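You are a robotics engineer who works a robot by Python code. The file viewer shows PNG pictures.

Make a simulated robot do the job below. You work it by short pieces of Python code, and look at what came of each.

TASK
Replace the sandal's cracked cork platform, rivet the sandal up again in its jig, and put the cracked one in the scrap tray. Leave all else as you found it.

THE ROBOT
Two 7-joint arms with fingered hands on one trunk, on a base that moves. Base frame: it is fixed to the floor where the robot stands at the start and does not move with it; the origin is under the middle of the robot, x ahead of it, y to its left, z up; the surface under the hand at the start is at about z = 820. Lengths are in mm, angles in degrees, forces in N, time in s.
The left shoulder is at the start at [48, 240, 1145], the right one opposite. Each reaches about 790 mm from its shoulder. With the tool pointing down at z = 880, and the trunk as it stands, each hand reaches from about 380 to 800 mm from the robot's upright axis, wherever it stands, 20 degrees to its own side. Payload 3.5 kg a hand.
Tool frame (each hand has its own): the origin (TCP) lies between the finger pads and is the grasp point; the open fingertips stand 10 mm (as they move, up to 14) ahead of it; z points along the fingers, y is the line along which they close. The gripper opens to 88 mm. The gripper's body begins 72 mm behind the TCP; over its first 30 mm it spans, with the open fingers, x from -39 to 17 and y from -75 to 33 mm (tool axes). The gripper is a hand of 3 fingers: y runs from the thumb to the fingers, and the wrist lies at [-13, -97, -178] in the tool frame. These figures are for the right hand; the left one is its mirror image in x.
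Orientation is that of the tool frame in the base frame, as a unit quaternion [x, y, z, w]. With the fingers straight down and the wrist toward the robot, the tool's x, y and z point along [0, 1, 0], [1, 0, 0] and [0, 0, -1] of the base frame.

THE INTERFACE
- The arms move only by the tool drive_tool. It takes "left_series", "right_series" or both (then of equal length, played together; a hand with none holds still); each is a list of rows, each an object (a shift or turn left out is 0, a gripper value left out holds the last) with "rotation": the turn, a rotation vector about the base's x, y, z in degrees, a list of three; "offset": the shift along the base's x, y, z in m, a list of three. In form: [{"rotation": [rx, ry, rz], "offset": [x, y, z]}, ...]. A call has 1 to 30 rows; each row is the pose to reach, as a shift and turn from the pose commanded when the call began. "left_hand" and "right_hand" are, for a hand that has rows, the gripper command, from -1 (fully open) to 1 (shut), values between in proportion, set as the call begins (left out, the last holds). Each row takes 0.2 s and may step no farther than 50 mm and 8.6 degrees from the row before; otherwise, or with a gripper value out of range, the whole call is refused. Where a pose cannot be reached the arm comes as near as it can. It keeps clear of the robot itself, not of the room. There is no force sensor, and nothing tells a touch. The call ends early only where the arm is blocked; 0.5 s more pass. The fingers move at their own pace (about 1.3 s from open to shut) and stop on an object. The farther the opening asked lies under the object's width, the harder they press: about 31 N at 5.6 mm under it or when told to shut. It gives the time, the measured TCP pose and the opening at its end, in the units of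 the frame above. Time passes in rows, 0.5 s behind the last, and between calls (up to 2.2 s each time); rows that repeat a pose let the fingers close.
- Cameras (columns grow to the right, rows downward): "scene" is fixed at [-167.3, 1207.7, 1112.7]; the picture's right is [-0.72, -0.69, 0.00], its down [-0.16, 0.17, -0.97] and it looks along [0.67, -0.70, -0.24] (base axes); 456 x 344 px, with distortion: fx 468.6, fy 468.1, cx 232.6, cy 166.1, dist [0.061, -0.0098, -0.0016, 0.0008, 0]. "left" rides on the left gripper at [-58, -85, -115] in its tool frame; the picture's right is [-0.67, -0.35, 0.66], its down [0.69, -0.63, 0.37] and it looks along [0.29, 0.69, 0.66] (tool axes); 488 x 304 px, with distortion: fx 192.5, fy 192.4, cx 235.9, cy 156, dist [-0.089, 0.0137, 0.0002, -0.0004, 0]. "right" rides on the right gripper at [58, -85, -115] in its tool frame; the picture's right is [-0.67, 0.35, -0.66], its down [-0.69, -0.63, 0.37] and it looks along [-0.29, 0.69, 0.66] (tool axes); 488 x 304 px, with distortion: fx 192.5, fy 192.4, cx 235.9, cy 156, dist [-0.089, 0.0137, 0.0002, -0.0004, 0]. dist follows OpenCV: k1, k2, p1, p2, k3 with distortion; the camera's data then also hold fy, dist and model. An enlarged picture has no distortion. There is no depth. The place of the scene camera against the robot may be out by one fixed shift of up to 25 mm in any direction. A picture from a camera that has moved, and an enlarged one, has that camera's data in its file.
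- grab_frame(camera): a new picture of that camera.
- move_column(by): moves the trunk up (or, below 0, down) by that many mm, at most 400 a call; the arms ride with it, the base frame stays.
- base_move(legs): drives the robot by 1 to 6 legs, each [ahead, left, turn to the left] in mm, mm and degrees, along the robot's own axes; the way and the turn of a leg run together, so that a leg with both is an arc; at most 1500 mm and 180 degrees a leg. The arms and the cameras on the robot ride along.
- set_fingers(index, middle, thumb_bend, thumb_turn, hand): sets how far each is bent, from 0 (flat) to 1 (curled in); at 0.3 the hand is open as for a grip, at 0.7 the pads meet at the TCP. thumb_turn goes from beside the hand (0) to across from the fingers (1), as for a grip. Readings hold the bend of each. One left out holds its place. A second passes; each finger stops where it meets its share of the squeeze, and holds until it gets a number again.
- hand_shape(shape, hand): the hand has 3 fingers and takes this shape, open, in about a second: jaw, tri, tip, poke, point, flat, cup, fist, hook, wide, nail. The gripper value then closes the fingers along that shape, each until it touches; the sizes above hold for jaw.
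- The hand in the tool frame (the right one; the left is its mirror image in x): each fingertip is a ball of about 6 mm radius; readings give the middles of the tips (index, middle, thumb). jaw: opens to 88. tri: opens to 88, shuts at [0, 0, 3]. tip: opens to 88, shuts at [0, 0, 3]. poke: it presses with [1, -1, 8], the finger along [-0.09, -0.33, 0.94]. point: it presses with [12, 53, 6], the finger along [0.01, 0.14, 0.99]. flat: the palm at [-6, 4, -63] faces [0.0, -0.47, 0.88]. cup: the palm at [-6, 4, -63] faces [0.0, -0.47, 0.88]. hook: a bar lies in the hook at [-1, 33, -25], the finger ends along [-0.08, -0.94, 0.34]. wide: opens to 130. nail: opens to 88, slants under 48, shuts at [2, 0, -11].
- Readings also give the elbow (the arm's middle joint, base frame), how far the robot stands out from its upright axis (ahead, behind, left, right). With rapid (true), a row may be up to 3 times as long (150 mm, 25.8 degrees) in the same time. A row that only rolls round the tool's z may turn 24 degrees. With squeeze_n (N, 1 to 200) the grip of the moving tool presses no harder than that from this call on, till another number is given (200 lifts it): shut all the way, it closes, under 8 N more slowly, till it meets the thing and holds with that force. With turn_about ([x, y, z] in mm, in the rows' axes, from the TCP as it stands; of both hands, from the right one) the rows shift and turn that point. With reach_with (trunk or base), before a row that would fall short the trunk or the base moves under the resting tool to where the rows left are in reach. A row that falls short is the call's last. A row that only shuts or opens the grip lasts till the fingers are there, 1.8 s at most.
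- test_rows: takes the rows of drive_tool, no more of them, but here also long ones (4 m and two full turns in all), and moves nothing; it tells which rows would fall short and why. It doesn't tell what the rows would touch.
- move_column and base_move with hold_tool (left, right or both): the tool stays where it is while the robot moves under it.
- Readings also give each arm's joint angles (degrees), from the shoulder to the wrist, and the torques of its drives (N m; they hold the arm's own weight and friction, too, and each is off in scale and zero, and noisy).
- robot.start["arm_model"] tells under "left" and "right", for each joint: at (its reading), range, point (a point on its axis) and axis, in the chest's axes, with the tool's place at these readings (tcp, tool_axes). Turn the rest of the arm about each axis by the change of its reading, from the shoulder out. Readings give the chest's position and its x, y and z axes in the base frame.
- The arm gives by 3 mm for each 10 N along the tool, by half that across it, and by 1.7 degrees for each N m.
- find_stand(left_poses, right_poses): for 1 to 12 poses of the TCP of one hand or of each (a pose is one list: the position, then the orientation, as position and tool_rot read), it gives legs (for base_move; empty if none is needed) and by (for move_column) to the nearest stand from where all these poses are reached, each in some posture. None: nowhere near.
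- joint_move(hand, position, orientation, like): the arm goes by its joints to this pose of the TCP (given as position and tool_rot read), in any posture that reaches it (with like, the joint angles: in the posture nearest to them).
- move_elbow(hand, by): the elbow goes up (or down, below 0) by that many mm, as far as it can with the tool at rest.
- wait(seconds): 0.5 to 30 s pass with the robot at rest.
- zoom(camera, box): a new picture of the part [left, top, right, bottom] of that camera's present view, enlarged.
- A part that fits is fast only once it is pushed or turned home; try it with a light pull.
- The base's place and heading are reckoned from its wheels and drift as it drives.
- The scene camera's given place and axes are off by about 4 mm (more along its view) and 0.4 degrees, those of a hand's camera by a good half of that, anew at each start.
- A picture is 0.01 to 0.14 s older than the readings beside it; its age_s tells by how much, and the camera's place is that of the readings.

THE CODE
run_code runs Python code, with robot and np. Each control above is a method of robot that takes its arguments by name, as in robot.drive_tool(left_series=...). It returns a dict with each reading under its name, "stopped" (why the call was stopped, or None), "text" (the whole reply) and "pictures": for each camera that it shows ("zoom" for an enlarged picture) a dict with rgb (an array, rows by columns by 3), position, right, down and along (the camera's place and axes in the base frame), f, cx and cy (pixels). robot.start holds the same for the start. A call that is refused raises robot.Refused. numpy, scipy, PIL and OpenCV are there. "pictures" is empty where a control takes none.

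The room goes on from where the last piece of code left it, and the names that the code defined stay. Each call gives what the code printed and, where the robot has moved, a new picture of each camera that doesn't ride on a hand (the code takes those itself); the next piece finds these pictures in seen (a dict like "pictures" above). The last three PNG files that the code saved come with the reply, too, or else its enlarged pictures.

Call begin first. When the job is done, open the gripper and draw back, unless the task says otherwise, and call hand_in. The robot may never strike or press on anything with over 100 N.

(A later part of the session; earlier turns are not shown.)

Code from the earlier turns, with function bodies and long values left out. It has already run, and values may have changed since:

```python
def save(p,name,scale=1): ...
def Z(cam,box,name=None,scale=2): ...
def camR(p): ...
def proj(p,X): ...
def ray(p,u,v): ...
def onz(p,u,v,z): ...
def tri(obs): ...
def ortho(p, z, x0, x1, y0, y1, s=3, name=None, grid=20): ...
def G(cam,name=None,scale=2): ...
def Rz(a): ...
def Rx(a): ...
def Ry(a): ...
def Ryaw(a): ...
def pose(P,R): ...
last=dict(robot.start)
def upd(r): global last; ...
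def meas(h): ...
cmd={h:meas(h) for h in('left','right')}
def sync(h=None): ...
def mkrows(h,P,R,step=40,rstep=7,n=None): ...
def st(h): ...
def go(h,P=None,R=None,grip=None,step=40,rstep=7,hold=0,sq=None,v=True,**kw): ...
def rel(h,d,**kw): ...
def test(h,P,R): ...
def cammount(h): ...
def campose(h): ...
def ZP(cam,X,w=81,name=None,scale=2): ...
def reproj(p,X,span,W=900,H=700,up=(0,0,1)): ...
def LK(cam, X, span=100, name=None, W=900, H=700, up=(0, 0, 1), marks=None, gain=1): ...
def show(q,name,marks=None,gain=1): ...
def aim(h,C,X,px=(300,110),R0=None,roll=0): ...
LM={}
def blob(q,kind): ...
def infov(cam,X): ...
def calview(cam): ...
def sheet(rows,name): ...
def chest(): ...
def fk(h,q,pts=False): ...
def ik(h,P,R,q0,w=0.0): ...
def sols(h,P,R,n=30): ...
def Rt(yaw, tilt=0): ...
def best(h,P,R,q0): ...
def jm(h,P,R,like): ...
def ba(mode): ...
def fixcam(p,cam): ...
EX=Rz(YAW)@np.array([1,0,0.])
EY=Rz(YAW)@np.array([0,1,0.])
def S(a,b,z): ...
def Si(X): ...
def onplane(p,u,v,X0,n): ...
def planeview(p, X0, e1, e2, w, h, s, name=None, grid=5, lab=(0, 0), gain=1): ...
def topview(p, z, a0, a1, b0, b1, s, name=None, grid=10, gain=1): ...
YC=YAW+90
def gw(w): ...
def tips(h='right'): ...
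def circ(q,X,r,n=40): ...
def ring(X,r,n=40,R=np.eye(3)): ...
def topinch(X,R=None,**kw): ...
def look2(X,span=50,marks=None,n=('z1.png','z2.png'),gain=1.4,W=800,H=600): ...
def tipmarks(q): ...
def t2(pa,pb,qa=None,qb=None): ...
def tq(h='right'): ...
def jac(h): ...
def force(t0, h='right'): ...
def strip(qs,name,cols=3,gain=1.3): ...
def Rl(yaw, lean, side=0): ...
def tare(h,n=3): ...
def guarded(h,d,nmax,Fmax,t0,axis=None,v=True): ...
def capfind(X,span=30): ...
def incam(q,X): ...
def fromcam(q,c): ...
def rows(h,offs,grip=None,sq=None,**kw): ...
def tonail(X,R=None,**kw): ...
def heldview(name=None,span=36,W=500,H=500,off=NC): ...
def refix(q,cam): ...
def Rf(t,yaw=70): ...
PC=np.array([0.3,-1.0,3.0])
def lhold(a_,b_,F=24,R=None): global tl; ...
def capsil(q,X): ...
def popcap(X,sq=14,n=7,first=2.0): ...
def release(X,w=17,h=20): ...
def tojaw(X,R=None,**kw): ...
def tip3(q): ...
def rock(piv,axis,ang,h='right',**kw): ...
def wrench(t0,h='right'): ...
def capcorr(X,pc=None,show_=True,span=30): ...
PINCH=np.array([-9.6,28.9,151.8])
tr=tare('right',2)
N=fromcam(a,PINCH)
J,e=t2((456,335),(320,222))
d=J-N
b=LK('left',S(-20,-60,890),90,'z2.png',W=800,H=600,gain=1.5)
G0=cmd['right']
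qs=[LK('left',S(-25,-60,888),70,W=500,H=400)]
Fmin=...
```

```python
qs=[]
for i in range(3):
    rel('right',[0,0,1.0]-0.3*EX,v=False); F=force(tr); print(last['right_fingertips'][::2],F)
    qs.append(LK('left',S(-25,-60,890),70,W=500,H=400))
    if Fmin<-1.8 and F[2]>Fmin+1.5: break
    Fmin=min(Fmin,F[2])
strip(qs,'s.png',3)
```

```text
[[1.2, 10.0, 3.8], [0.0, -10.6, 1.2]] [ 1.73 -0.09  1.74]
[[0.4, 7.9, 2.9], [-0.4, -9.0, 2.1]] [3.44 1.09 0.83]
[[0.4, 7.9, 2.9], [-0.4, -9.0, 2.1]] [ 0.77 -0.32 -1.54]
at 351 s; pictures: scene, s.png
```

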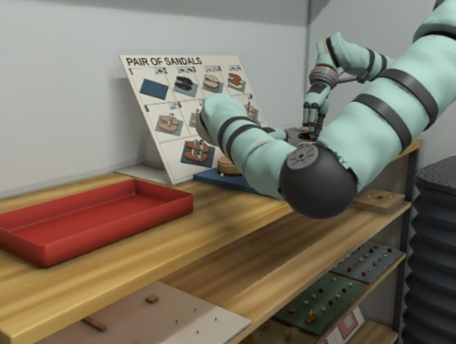

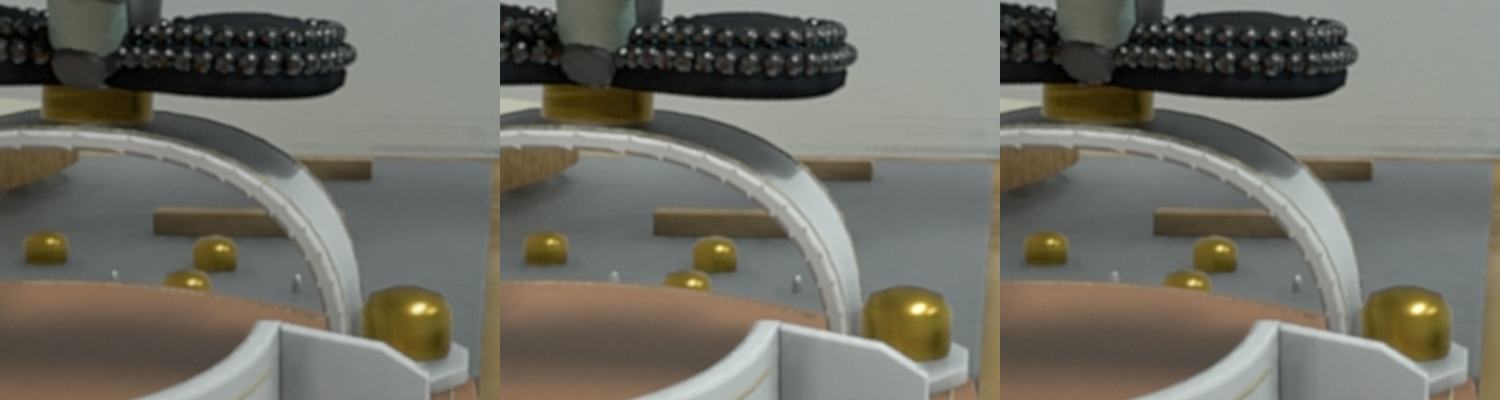

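```python
go('right',grip=gw(46),hold=3,v=False)
go('right',G0[0]+0.8*EY+[0,0,3],G0[1]); tr=tare('right',2)
guarded('right',[0,0,-4],3,2,tr); guarded('right',[0,0,-2],3,2,tr)
a=LK('right',S(0,-60,895),80,'z1.png',W=700,H=600,gain=1.8); print(Si(fromcam(a,PINCH)),last['right_fingertips'])
b=LK('left',S(-20,-60,890),90,'z2.png',W=800,H=600,gain=1.5)
```

```text
right P=[437.1 324.6 913.6] dP=[-0.61 -0.49  1.25] dR=[-0.09 -0.35 -0.05] w=45.6
   [ -1.46 -61.87 908.35] dP [ 0.09 -0.19  0.05] F [ 0.05 -0.7   0.43]
   [ -1.46 -61.87 904.35] dP [0.49 1.21 0.05] F [-0.3  -0.56  0.66]
   [ -1.46 -61.87 900.35] dP [ 1.59 -0.79  0.95] F [-0.19 -0.7   0.5 ]
   [ -1.46 -61.87 898.35] dP [ 1.59 -0.19 -0.45] F [-0.03 -0.72  0.76]
   [ -1.46 -61.87 896.35] dP [0.39 0.71 0.45] F [-0.08 -1.08  1.19]
   [ -1.46 -61.87 894.35] dP [-1.01  0.51  1.15] F [ 0.08 -0.74  0.77]
[ -2.36 -62.41 892.25] [[-0.4, 29.0, 3.9], [-8.5, -4.1, -38.8], [-0.5, -29.3, 1.5]]
at 357 s; pictures: scene, z1.png, z2.png
```

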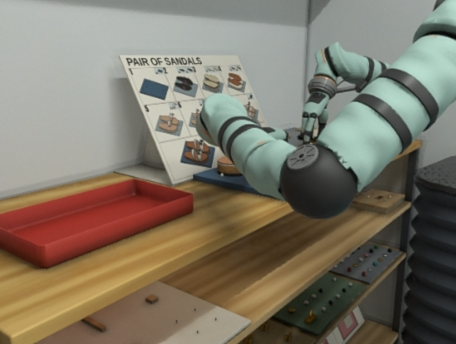

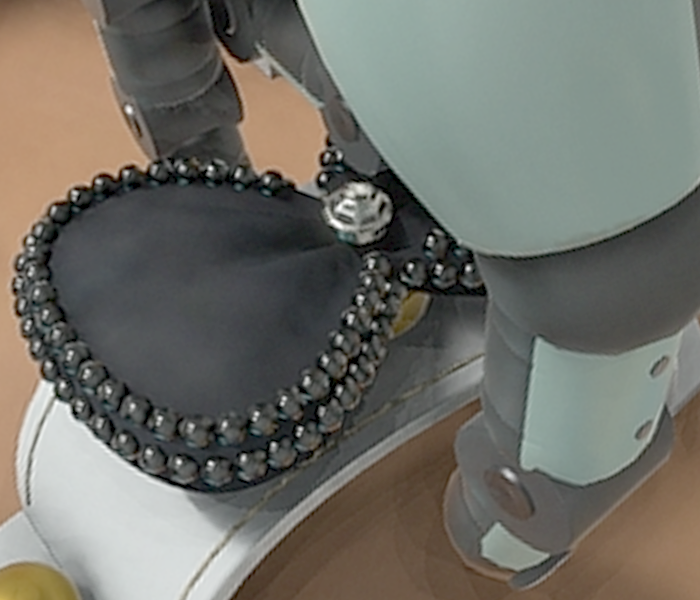

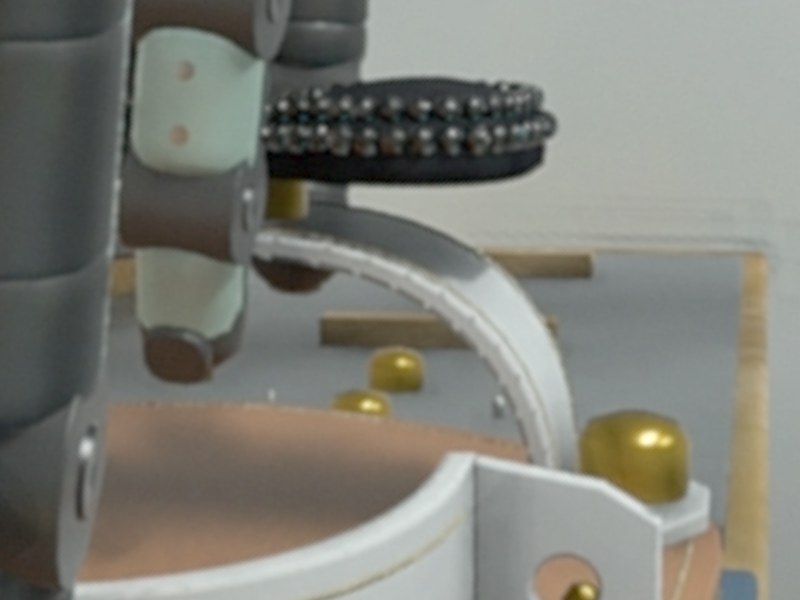

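```python
rel('right',0.8*EX,v=False)
go('right',grip=gw(29),sq=10,hold=2,v=False); print(last['right_fingertips'][::2],force(tr))
qs=[LK('left',S(-25,-60,888),70,W=500,H=400)]; Fmin=0
for i in range(5):
    rel('right',[0,0,1.0]-0.2*EX,v=False); F=force(tr); print(last['right_fingertips'][::2],F)
    qs.append(LK('left',S(-25,-60,888),70,W=500,H=400))
    if Fmin<-1.5 and F[2]>Fmin+1.3: break
    Fmin=min(Fmin,F[2])
strip(qs,'s.png',3)
```

```text
[[-0.6, 18.9, 4.0], [0.6, -20.4, 3.0]] [-0.1  -0.26 -1.09]
[[0.0, 20.5, 4.6], [0.2, -22.0, 3.1]] [-0.08 -0.27 -1.18]
[[0.0, 20.5, 4.6], [-0.1, -23.0, 2.4]] [ 0.4  -0.53 -1.35]
[[0.0, 20.5, 4.6], [-0.1, -23.0, 2.4]] [-0.27 -1.16 -2.22]
[[0.0, 20.5, 4.6], [0.1, -21.9, 2.6]] [-0.17 -0.56 -0.15]
at 362 s; pictures: scene, s.png
```

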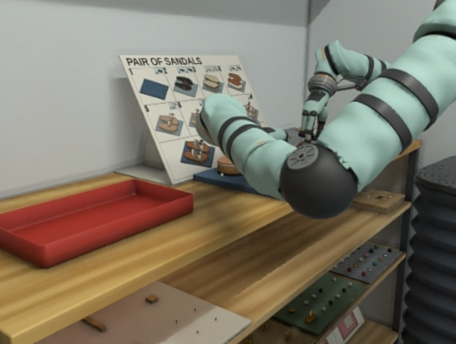

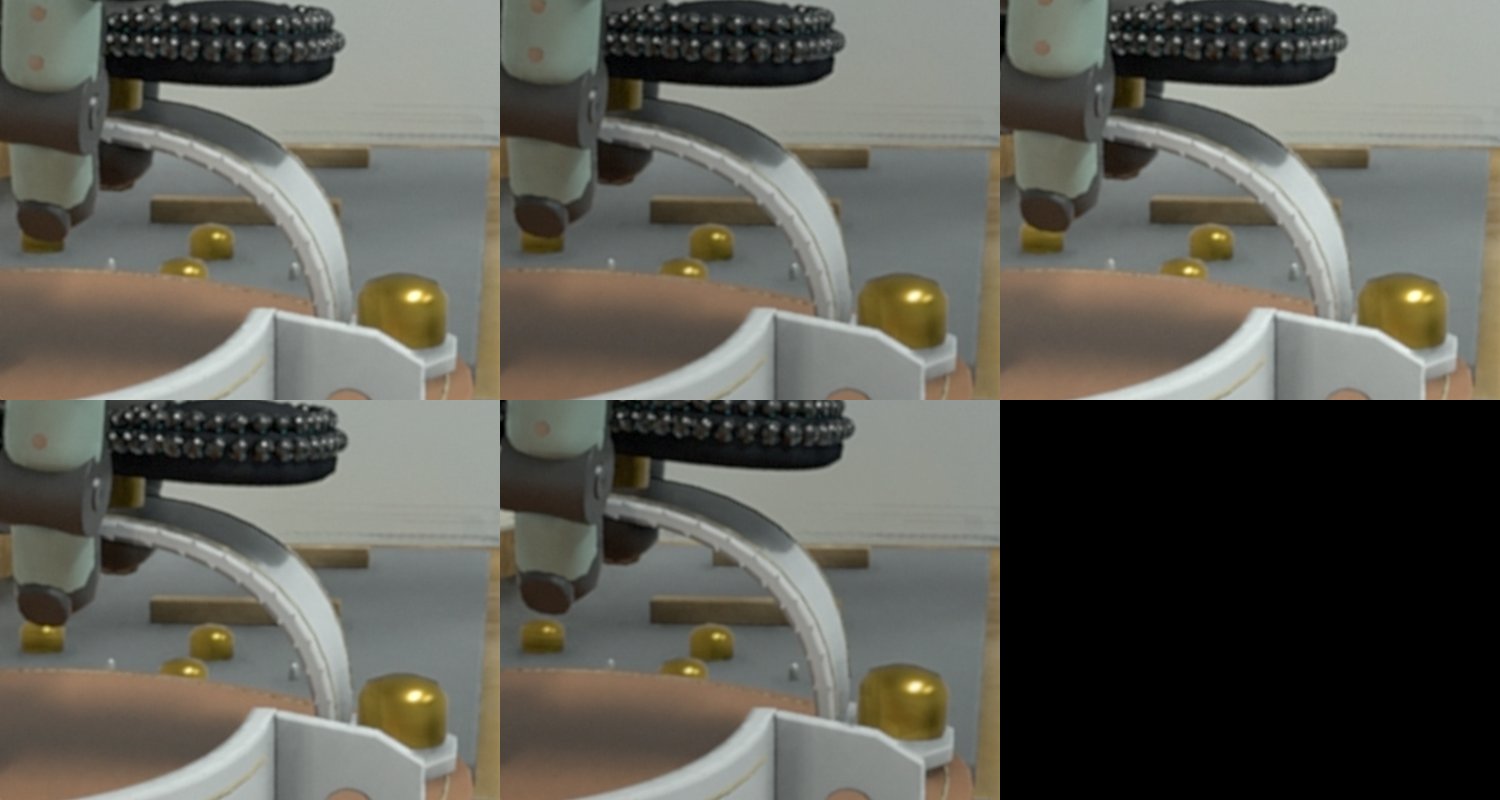

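```python
rel('right',[0,0,-3]+0.8*EX,v=False); print(force(tr)); qs=[LK('left',S(-25,-60,888),70,W=500,H=400)]
rel('right',[0,0,-2.5],v=False); print(force(tr)); qs.append(LK('left',S(-25,-60,888),70,W=500,H=400))
go('right',grip=gw(46),hold=3,v=False); qs.append(LK('left',S(-25,-60,888),70,W=500,H=400))
rel('right',[0,0,50],step=12); 
qs.append(LK('right',S(45,-62,870),50,W=500,H=400));qs.append(LK('right',S(-45,-62,870),50,W=500,H=400))
strip(qs,'s.png',3)
```

```text
[-0.27 -1.15  1.21]
[ 0.06 -1.14  1.14]
right P=[439.4 324.6 943.6] dP=[ 0.89 -0.58  0.75] dR=[-0.09 -0.35 -0.05] w=45.6
at 367 s; pictures: scene, s.png
```

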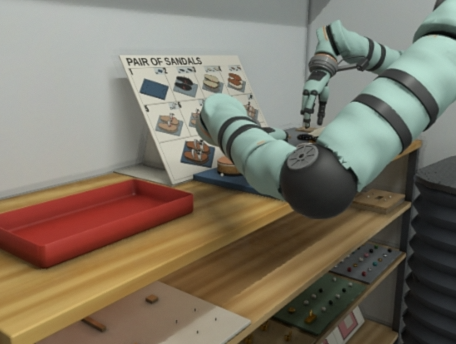

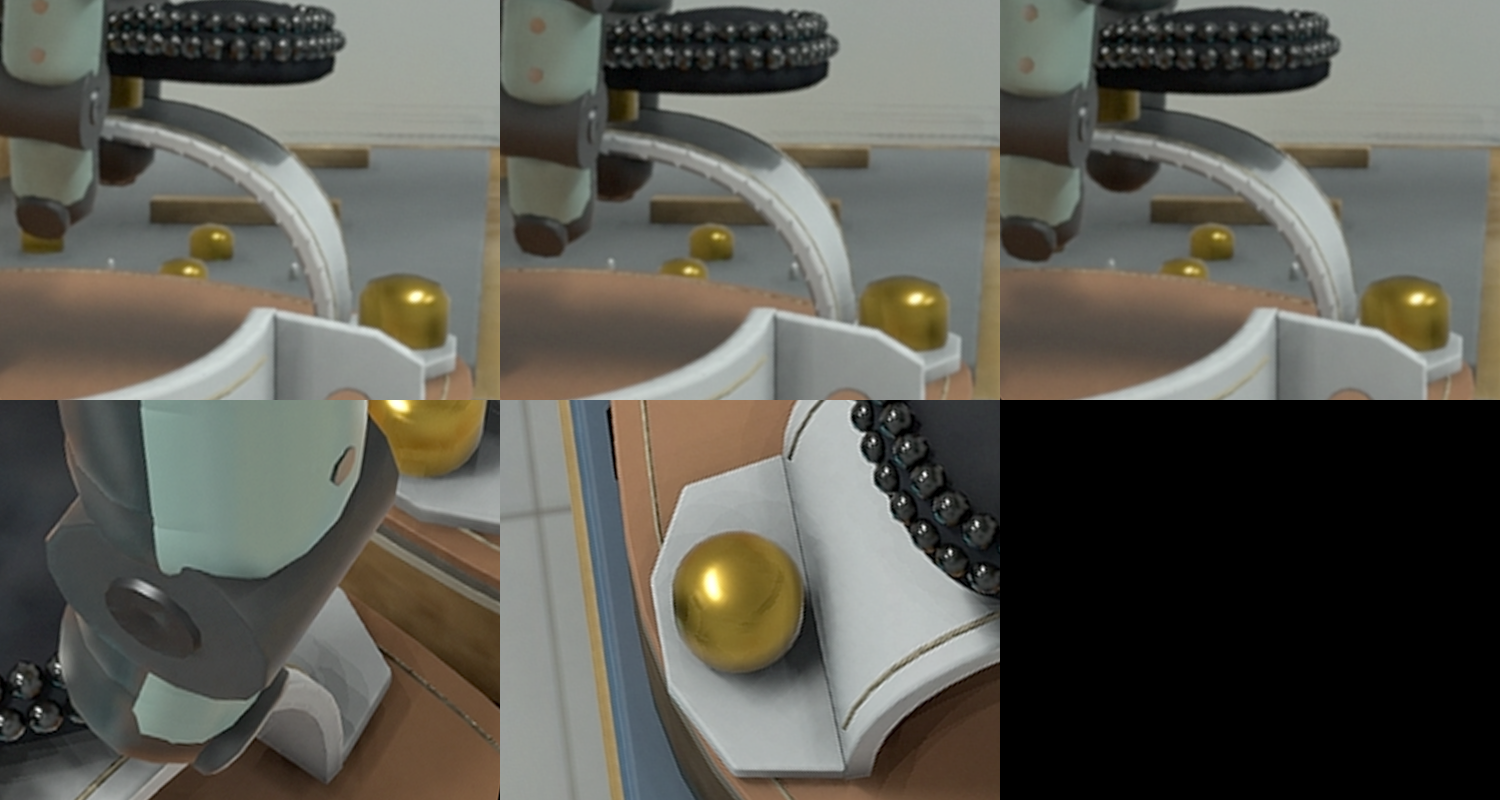

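```python
topinch(S(-55,-61,950),Rt(YC,24),grip=gw(20),sq=10)
topinch(S(-47,-61,915)); topinch(S(-46.5,-61,891),step=8); tr=tare('right',2)
Xc,N=capcorr(LM['C3']); print(last['right_fingertips'])
```

```text
right P=[381.1 321.5 954.4] dP=[-2.28  0.91  1.54] dR=[ 0.09  0.08 -0.  ] w=20.9
right P=[391.2 322.1 919. ] dP=[-0.12  0.58  1.14] dR=[0.05 0.08 0.22] w=21.3
right P=[390.1 322.8 893.9] dP=[-1.72  1.22  0.04] dR=[0.05 0.08 0.22] w=21.3
cap [-46.94 -62.27 871.76] e [0.18 0.18] area [129, 92] pinch [-46.79 -59.64 891.  ]
[[1.3, 16.2, 2.1], [-7.8, -2.5, -40.1], [-0.3, -15.6, 2.5]]
at 371 s; pictures: scene, s.png
```

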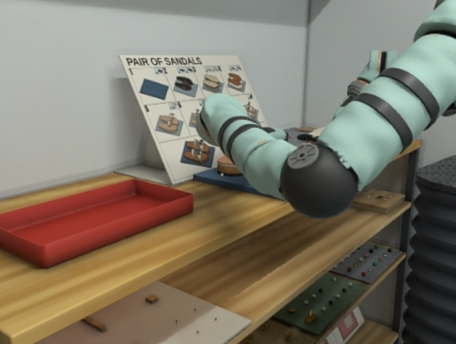

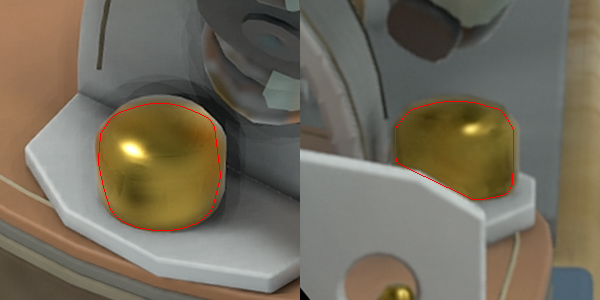

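```python
d=Xc-N; rel('right',np.array([d[0],d[1],-10])+0.5*EX+0.4*EY,step=5)
guarded('right',[0,0,-1.2],8,2.5,tr)
a=LK('right',LM['C3']+[0,0,2],45,W=700,H=600); N=fromcam(a,PINCH); print(Si(N)); show(a,'z1.png',[N,capsil(a,N*[1,1,0]+[0,0,N[2]-2.6])],1.3)
b=LK('left',LM['C3']+[0,0,10],55,'z2.png',W=700,H=600)
```

```text
right P=[392.4 319.5 884.8] dP=[-0.03  0.09  0.94] dR=[0.06 0.19 0.11] w=21.3
   [-47.09 -62.22 882.66] dP [ 0.37 -0.01  0.64] F [ 0.13  0.33 -0.26]
   [-47.09 -62.22 881.46] dP [-1.23  0.59  0.24] F [-0.22 -0.49  0.79]
   [-47.09 -62.22 880.26] dP [ 0.77 -0.71  1.34] F [0.12 0.02 0.44]
   [-47.09 -62.22 879.06] dP [ 0.67  0.49 -0.56] F [ 0.14 -0.13  0.14]
   [-47.09 -62.22 877.86] dP [-0.23 -0.11  0.64] F [-0.14 -0.51  0.81]
   [-47.09 -62.22 876.66] dP [-0.03 -0.01  0.44] F [-0.18 -0.64  0.99]
   [-47.09 -62.22 875.46] dP [-0.23  1.09  0.94] F [-0.15 -0.7   0.74]
   [-47.09 -62.22 874.26] dP [0.27 1.79 2.24] F [-0.52 -1.56  4.57]
[-45.77 -61.67 873.26]
at 376 s; pictures: scene, z1.png, z2.png
```

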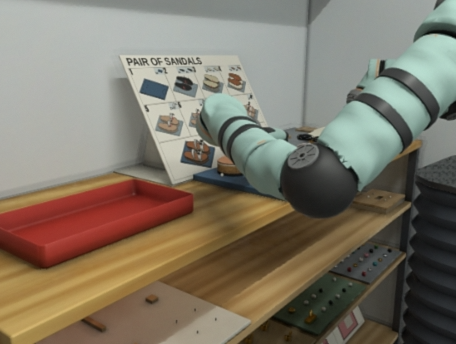

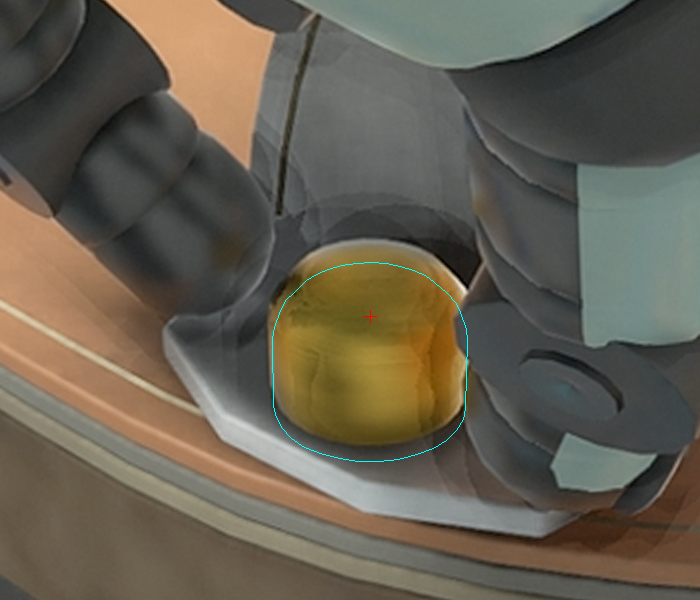

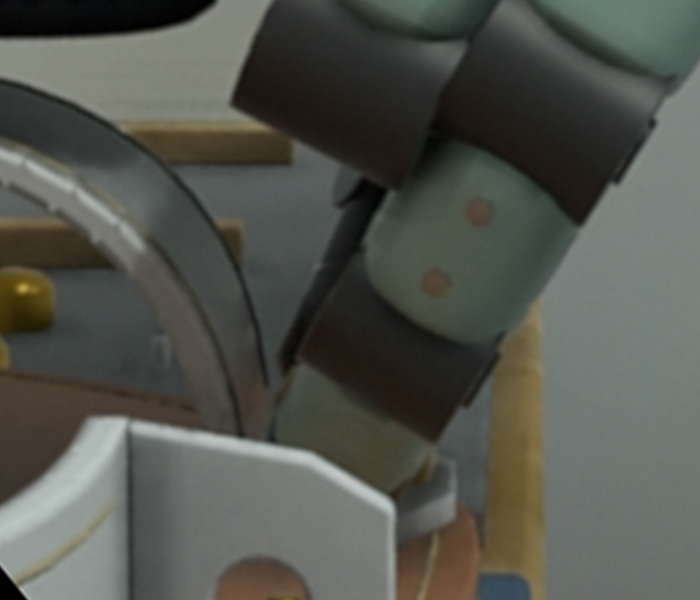

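```python
rel('right',[0,0,1.2],v=False); print(force(tr))
go('right',grip=1,sq=3,hold=2,v=False); print(last['right_fingertips'][::2],force(tr))
qs=[LK('right',LM['C3']+[0,0,4],40,W=400,H=400),LK('left',LM['C3']+[0,0,4],40,W=400,H=400)]
for dz in(2.5,2):
    rel('right',[0,0,dz],v=False,hold=3); print(last['right_fingertips'][::2],force(tr))
    qs+=[LK('right',LM['C3']+[0,0,4],40,W=400,H=400),LK('left',LM['C3']+[0,0,4],40,W=400,H=400)]
strip(qs[::2]+qs[1::2],'s.png',3)
```

```text
[0.19 1.32 0.18]
[[-0.3, 14.4, 3.0], [-0.4, -16.0, 2.8]] [-0.16  0.38  2.67]
[[0.1, 10.7, 3.1], [1.1, -10.8, 2.2]] [ 0.52  0.69 -0.13]
[[0.6, 10.5, 3.0], [-0.2, -9.0, 1.3]] [-0.17  0.03  1.09]
at 380 s; pictures: scene, s.png
```

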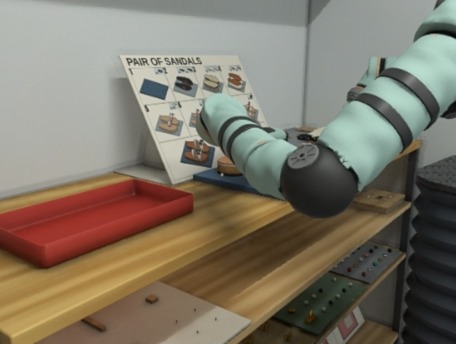

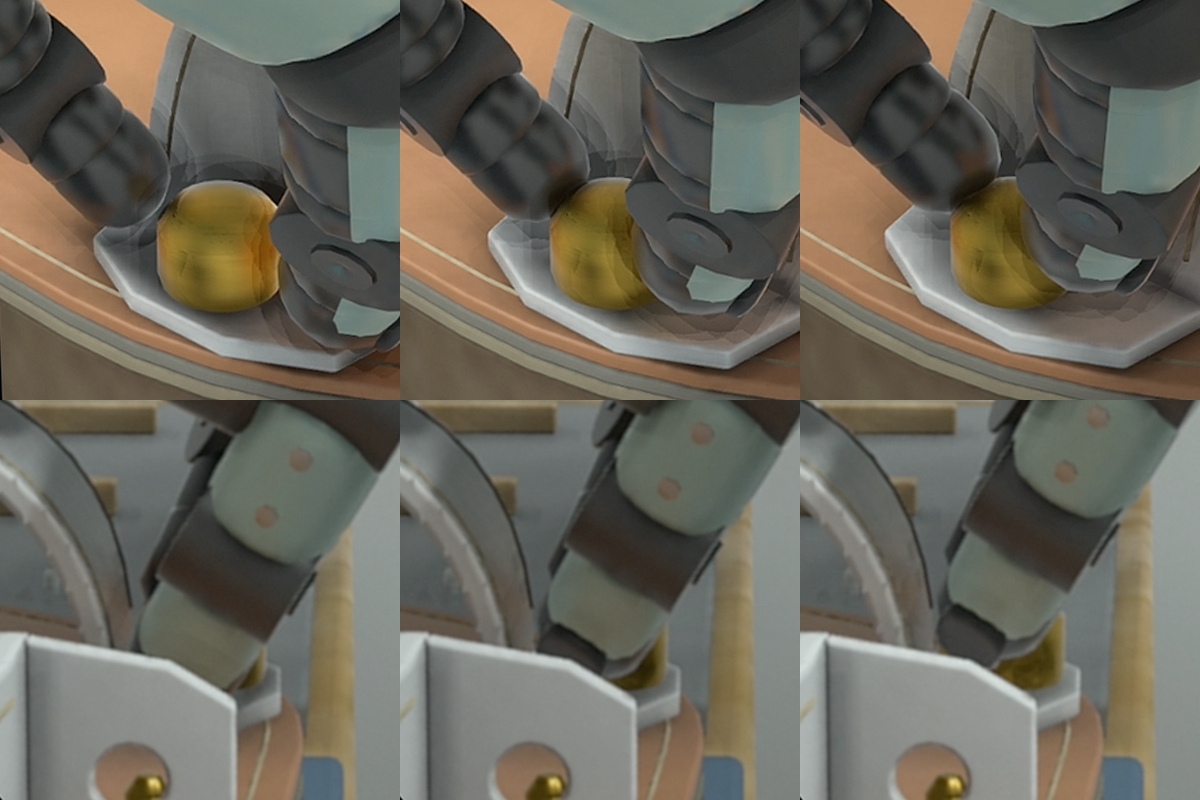

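```python
go('right',grip=gw(14),sq=3,hold=2,v=False); print(last['right_fingertips'][::2])
rel('right',[0,0,-2]-0.2*EX,v=False)
go('right',grip=1,sq=1.5,hold=1,v=False); print(last['right_fingertips'][::2],force(tr))
guarded('right',[0,0,-0.8],5,3.5,tr)
go('right',grip=1,sq=3,hold=1,v=False); print(last['right_fingertips'][::2],force(tr))
qs=[LK('right',LM['C3']+[0,0,4],40,W=400,H=400),LK('left',LM['C3']+[0,0,4],40,W=400,H=400)]
for dz in(2.5,2):
    rel('right',[0,0,dz],v=False,hold=2); print(last['right_fingertips'][::2],force(tr))
    qs+=[LK('right',LM['C3']+[0,0,4],40,W=400,H=400),LK('left',LM['C3']+[0,0,4],40,W=400,H=400)]
strip(qs[::2]+qs[1::2],'s.png',3)
```

```text
[[1.0, 11.0, 3.3], [-0.3, -11.4, 1.8]]
[[1.0, 12.2, 1.8], [-0.3, -11.1, 1.8]] [-0.   -0.03  0.27]
   [-47.29 -62.22 877.16] dP [0.47 0.11 0.84] F [0.   0.45 0.52]
   [-47.29 -62.22 876.36] dP [0.37 0.11 1.14] F [0.13 0.08 1.25]
   [-47.29 -62.22 875.56] dP [ 0.47 -0.39  0.74] F [-0.6  -1.79  3.98]
[[0.8, 10.3, 2.8], [-0.1, -10.8, 2.9]] [0.69 1.08 2.42]
[[0.8, 10.3, 2.8], [0.4, -10.5, 1.9]] [-0.01  0.45  0.2 ]
[[1.1, 9.1, 3.4], [-0.4, -10.0, 2.6]] [0.89 1.43 0.08]
at 387 s; pictures: scene, s.png
```

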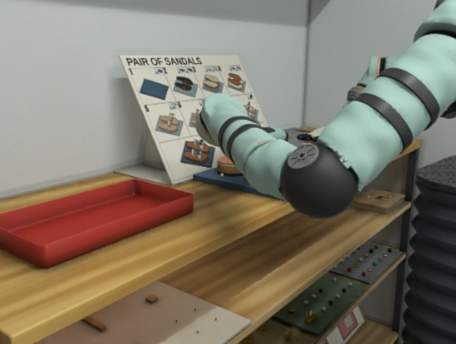

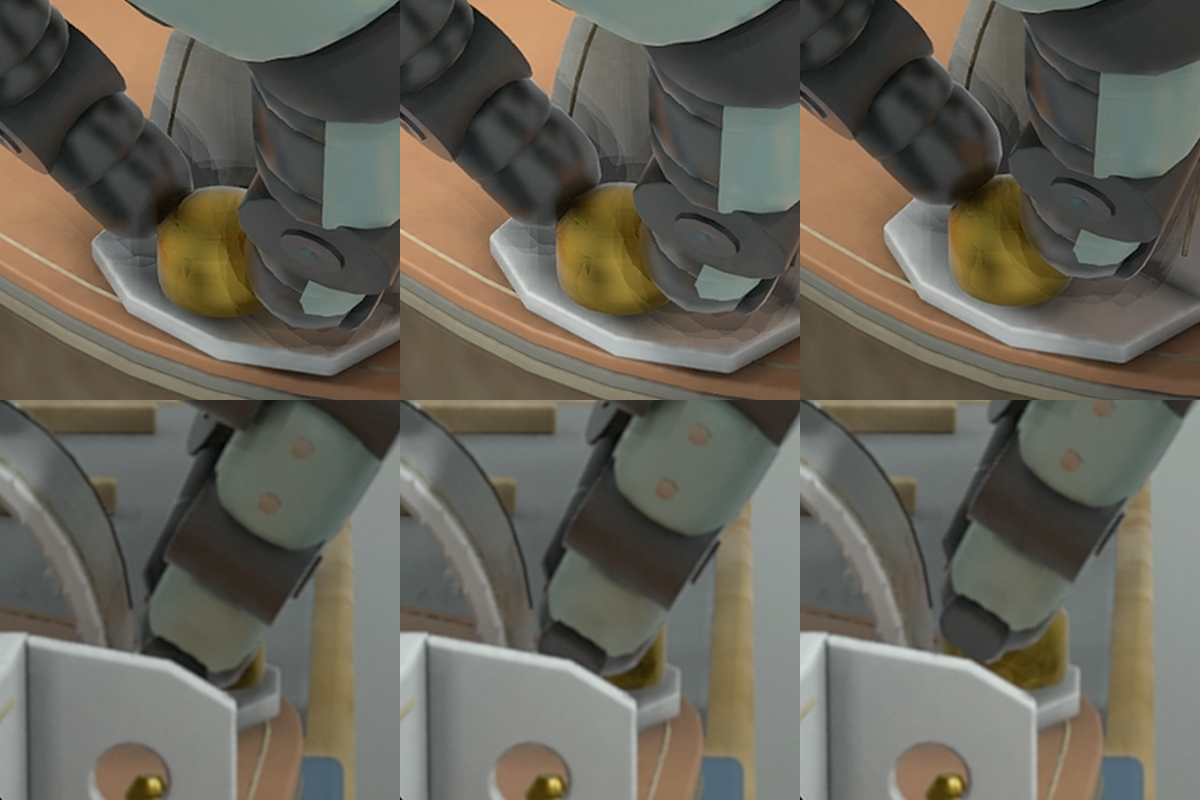

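```python
go('right',grip=gw(14),sq=3,hold=2,v=False)
rel('right',[0,0,-2.5]-0.8*EX,v=False)
go('right',grip=1,sq=1.5,hold=1,v=False)
guarded('right',[0,0,-0.8],5,4,tr)
go('right',grip=1,sq=8,hold=1,v=False); print(last['right_fingertips'][::2],force(tr))
qs=[LK('right',LM['C3']+[0,0,4],36,W=400,H=400),LK('left',LM['C3']+[0,0,4],36,W=400,H=400)]
for dz in(1.8,0.7,0.7):
    rel('right',[0,0,dz],v=False); print(last['right_fingertips'][::2],force(tr))
    qs+=[LK('right',LM['C3']+[0,0,4],36,W=400,H=400),LK('left',LM['C3']+[0,0,4],36,W=400,H=400)]
strip(qs[::2]+qs[1::2],'s.png',4)
```

```text
[-48.09 -62.22 876.76] dP [-0.14  0.7   1.34] F [-0.8  -1.79  3.43]
   [-48.09 -62.22 875.96] dP [-0.14  0.7   1.74] F [-0.21  1.44  5.74]
[[0.9, 9.6, 2.6], [-1.1, -8.8, 2.0]] [0.62 0.96 6.03]
[[1.0, 10.5, 3.0], [-0.2, -10.0, 2.3]] [1.14 0.63 1.35]
[[1.0, 8.9, 2.8], [1.3, -9.2, 1.8]] [ 0.85 -0.09  1.74]
[[1.0, 8.9, 2.8], [1.3, -9.2, 1.8]] [0.63 0.96 0.92]
at 393 s; pictures: scene, s.png
```

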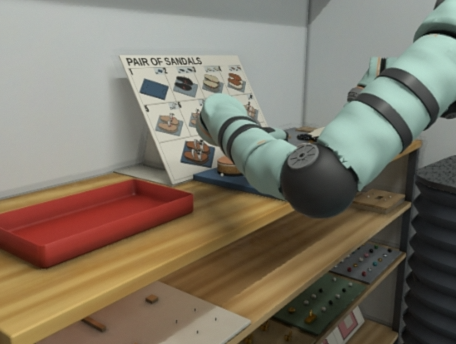

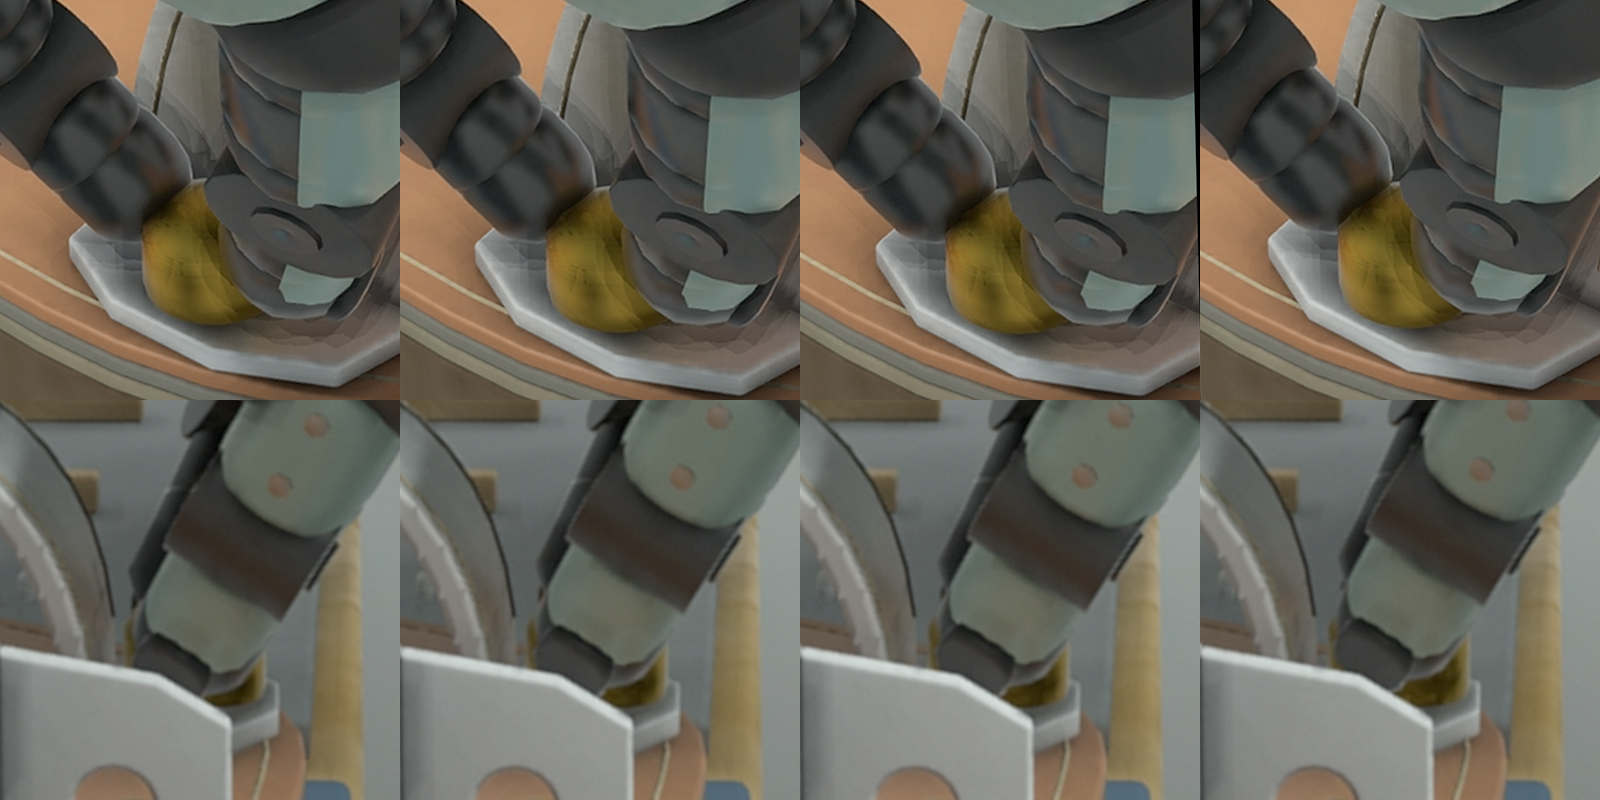

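```python
go('right',grip=gw(18),sq=3,hold=2,v=False); rel('right',[0,0,20],step=7,v=False); rel('right',[-8,0,55],v=False)
topinch(S(-1,-62,950),Rt(YC,0),grip=gw(46),sq=10); 
go('right',S(-0.66,-61.87,915)); go('right',S(-0.66,-61.87,893.4),step=8); tr=tare('right',2)
go('right',grip=gw(29),sq=10,hold=2,v=False); print(last['right_fingertips'][::2],force(tr))
def liftcheck(n=5):
    qs=[LK('left',S(-32,-60,880),50,W=300,H=300)]; Fmin=0; k=0
    for i in range(n):
        rel('right',[0,0,1.0]-0.2*EX,v=False); F=force(tr); print(i,F); k+=1
        qs.append(LK('left',S(-32,-60,880),50,W=300,H=300))
        if Fmin<-1.5 and F[2]>Fmin+1.3: break
        Fmin=min(Fmin,F[2])
    return qs,k
q1,k=liftcheck(5)
rel('right',([0,0,-1.0]+0.2*EX)*k+[0,0,-1.5],step=2.5,v=False); print('down',force(tr)); qd=LK('left',S(-32,-60,880),50,W=300,H=300)
strip(q1+[qd],'s.png',4)
```

```text
right P=[439.7 325.8 953.2] dP=[ 1.34 -0.24  0.2 ] dR=[-0.11 -0.12 -0.28] w=44.6
right P=[437.8 325.  915.8] dP=[-0.71 -0.18  0.8 ] dR=[ 0.01 -0.11 -0.28] w=44.6
right P=[439.1 324.7 895.2] dP=[ 0.59 -0.48  1.8 ] dR=[-0.11 -0.12 -0.28] w=44.6
[[0.1, 18.4, 3.0], [0.1, -19.2, 2.5]] [-0.45 -0.67 -0.12]
0 [-0.19 -0.74 -0.15]
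1 [-0.35 -0.56 -0.18]
2 [-0.12 -0.79  0.15]
3 [-0.3  -0.04 -0.56]
4 [ 0.03 -0.   -0.33]
down [-0.2  -0.32  0.08]
at 406 s; pictures: scene, s.png
```

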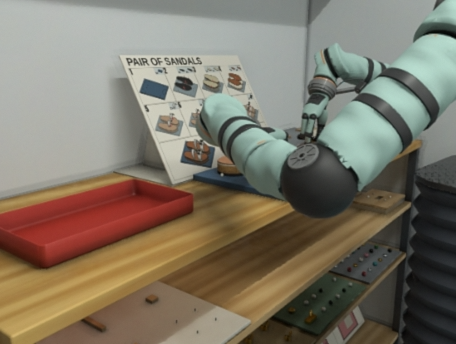

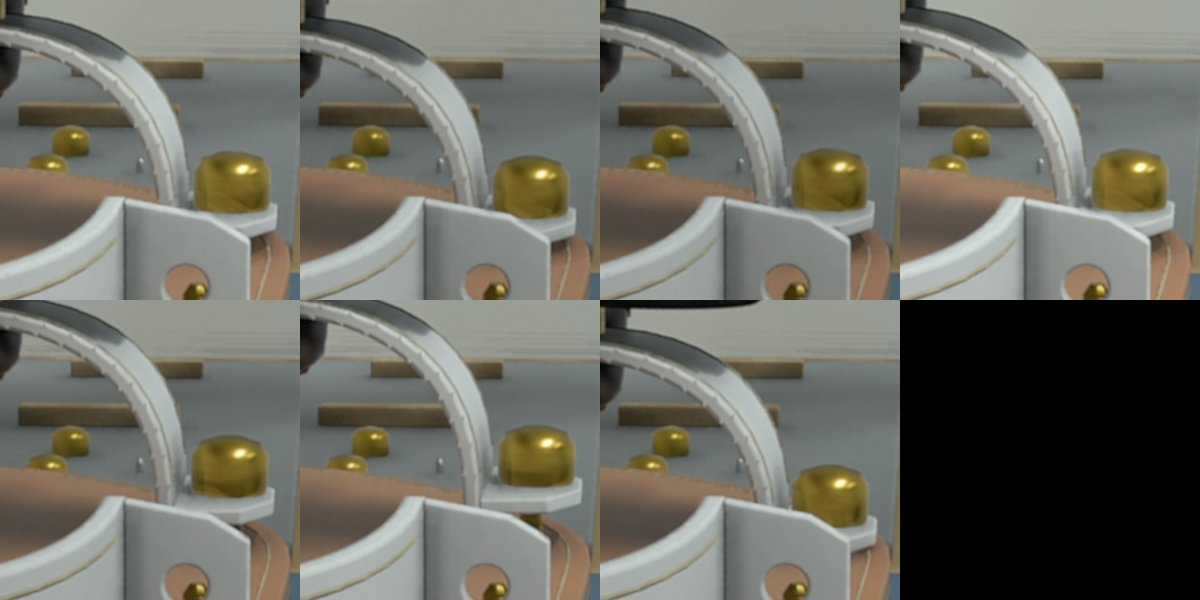

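```python
go('right',grip=gw(46),hold=3,v=False); rel('right',[0,0,60],step=12,v=False)
R=Rt(YC,47); print(test('right',S(-47,-62,874)-R@PC,R))
topinch(S(-70,-62,945),Rt(YC,24),grip=gw(20),sq=5)
topinch(S(-55,-62,905),R); topinch(S(-47.5,-62,888),step=8); tr=tare('right',2)
print(last['right_joint angles'],last['right_elbow'],last['right_fingertips'])
a,b=look2(LM['C3']+[0,0,6],50,lambda q:[fromcam(q,PINCH)] if q['position'][1]<400 else None)
```

```text
every row is in reach
right fingertips at the last pose, as now bent (base frame): [[390.0, 350.0, 874.0], [366.0, 315.0, 909.0], [396.0, 291.0, 875.0]]
right P=[368.8 319.1 946.8] dP=[ 0.2   1.25 -1.06] dR=[ 0.36 -0.15 -0.06] w=20.7
right P=[383.4 320.3 907.9] dP=[0.94 0.83 0.63] dR=[ 0.11 -0.11 -0.03] w=20.1
right P=[389.1 320.6 890.8] dP=[-0.81  0.25  0.53] dR=[-0.06  0.13  0.03] w=20.2
[47.9, 33.9, -62.3, 130.9, 36.7, -74.5, 4.2] [273.3, -70.3, 956.6] [[0.0, 16.3, 4.4], [-7.1, -2.9, -39.5], [0.0, -16.5, 2.0]]
at 413 s; pictures: scene, z1.png, z2.png
```

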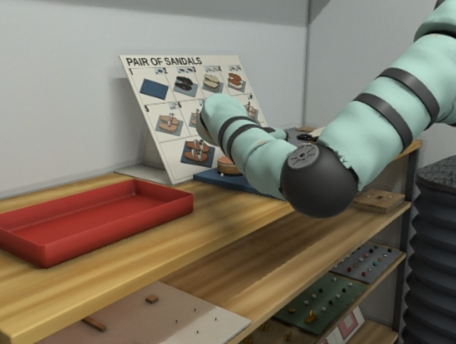

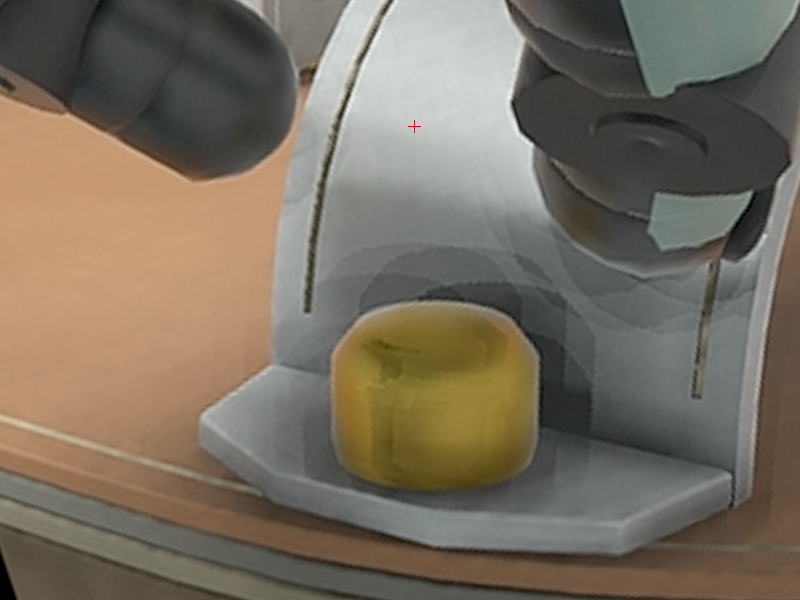

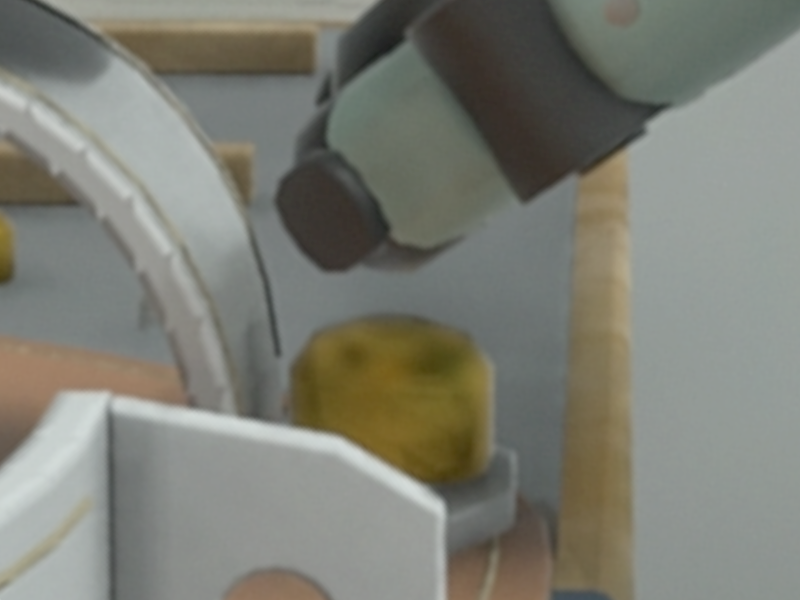

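```python
cap,e=t2((435,395),(392,400)); N=fromcam(a,PINCH); ix,e2=t2((208,88),(397,178)); print(Si(cap),e,Si(N),Si(ix),e2)
d=cap-N; rel('right',[d[0],d[1],-8],step=4,v=False); go('right',grip=gw(16),hold=2,v=False); print(last['right_fingertips'][::2])
guarded('right',[0,0,-1],9,3,tr)
a=LK('right',LM['C3']+[0,0,2],45,W=700,H=500); N=fromcam(a,PINCH); print(Si(N)); show(a,'z1.png',[N,capsil(a,N*[1,1,0]+[0,0,N[2]-1.6])],1.3)
b=LK('left',LM['C3']+[0,0,4],45,'z2.png',W=700,H=500)
```

```text
[-45.29 -62.17 871.52] 0.3450005223463061 [-47.34 -62.16 889.72] [-46.25 -45.06 888.79] 0.7998914440727504
[[1.2, 14.3, 3.4], [-0.2, -15.0, 1.9]]
   [-47.44 -61.01 881.27] dP [-0.05  1.22  1.13] F [-0.41 -0.91  0.63]
   [-47.44 -61.01 880.27] dP [0.15 1.02 0.03] F [-0.54 -0.87  0.79]
   [-47.44 -61.01 879.27] dP [-0.95  1.22 -0.07] F [ 0.16 -0.22  0.14]
   [-47.44 -61.01 878.27] dP [-0.25 -0.08  1.43] F [ 0.37  0.75 -0.06]
   [-47.44 -61.01 877.27] dP [0.45 0.22 0.83] F [ 0.55  0.64 -0.26]
   [-47.44 -61.01 876.27] dP [ 0.95 -0.08  0.73] F [ 0.2   0.02 -0.06]
   [-47.44 -61.01 875.27] dP [-0.55  1.12  1.03] F [1.21 0.69 0.79]
   [-47.44 -61.01 874.27] dP [-1.35  0.62  1.33] F [1.32 0.92 3.93]
[-46.72 -61.07 873.65]
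at 419 s; pictures: scene, z1.png, z2.png
```

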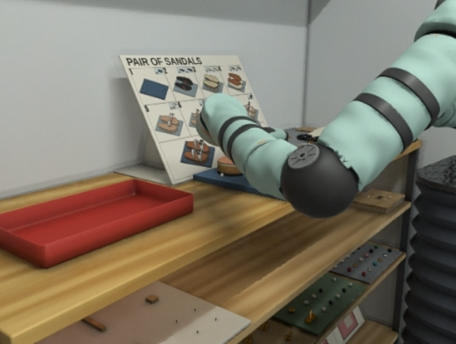

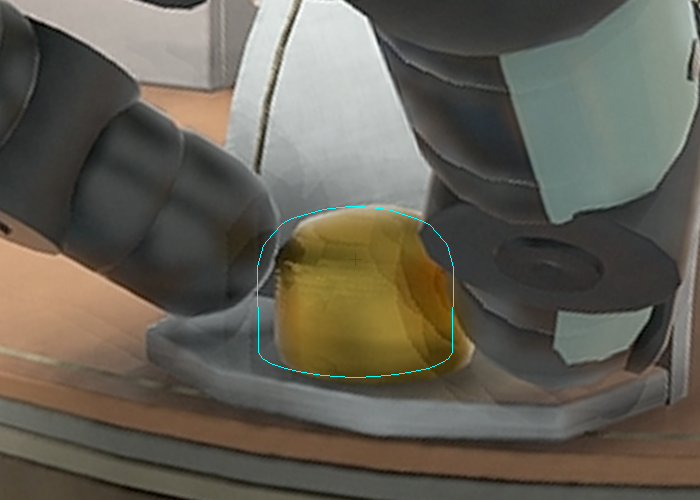

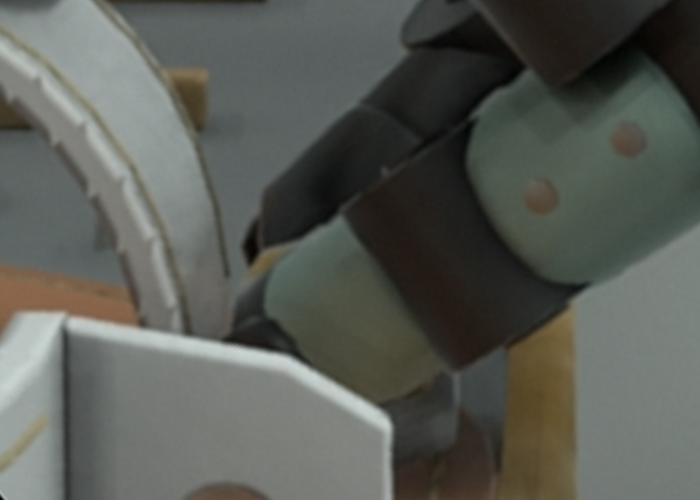

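```python
rel('right',-1.1*EY+0.2*EX+[0,0,1.5],v=False); rel('right',[0,0,-1.2],v=False); print(force(tr))
go('right',grip=1,sq=3,hold=2,v=False); print(last['right_fingertips'][::2],force(tr))
qs=[LK('right',LM['C3']+[0,0,4],40,W=400,H=400),LK('left',LM['C3']+[0,0,4],40,W=400,H=400)]
for dz in(2.5,2):
    rel('right',[0,0,dz],v=False,hold=2); print(last['right_fingertips'][::2],force(tr))
    qs+=[LK('right',LM['C3']+[0,0,4],40,W=400,H=400),LK('left',LM['C3']+[0,0,4],40,W=400,H=400)]
strip(qs[::2]+qs[1::2],'s.png',3)
```

```text
[-0.13  0.28  1.34]
[[1.2, 12.6, 3.4], [-0.8, -12.3, 1.6]] [ 0.06 -1.38  1.55]
[[-0.1, 11.4, 2.6], [0.8, -9.5, 2.2]] [ 0.3  -0.95  0.6 ]
[[-0.1, 11.4, 2.7], [-0.4, -9.4, 2.0]] [ 0.48 -0.2   0.21]
at 424 s; pictures: scene, s.png
```

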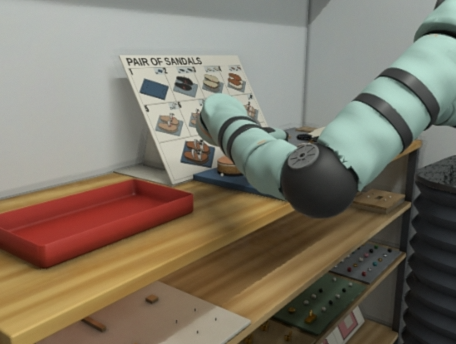

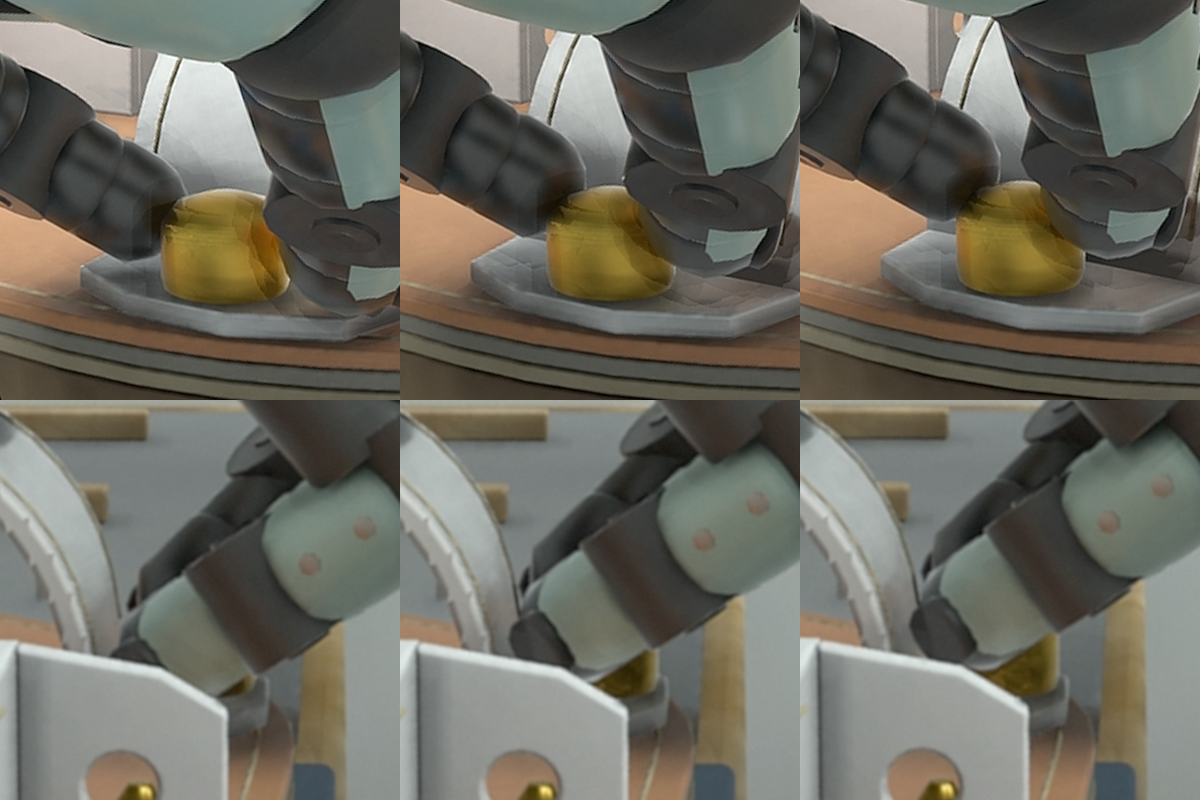

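```python
go('right',grip=gw(15),sq=3,hold=2,v=False); print(last['right_fingertips'][::2])
rel('right',[0,0,-3.3]+0.5*EY,v=False); guarded('right',[0,0,-0.7],4,2.5,tr)
go('right',grip=1,sq=7,hold=2,v=False); print(last['right_fingertips'][::2],force(tr))
a=LK('right',LM['C3']+[0,0,2],40,'z1.png',W=700,H=500,gain=1.3)
b=LK('left',LM['C3']+[0,0,4],40,'z2.png',W=700,H=500)
```

```text
[[1.2, 12.5, 2.7], [-0.5, -13.2, 2.0]]
   [-47.24 -61.61 875.07] dP [-0.72 -0.1   1.23] F [ 0.91 -0.75  3.18]
[[1.5, 8.1, 4.9], [-1.2, -11.3, 1.8]] [1.61 2.44 3.27]
at 427 s; pictures: scene, z1.png, z2.png
```

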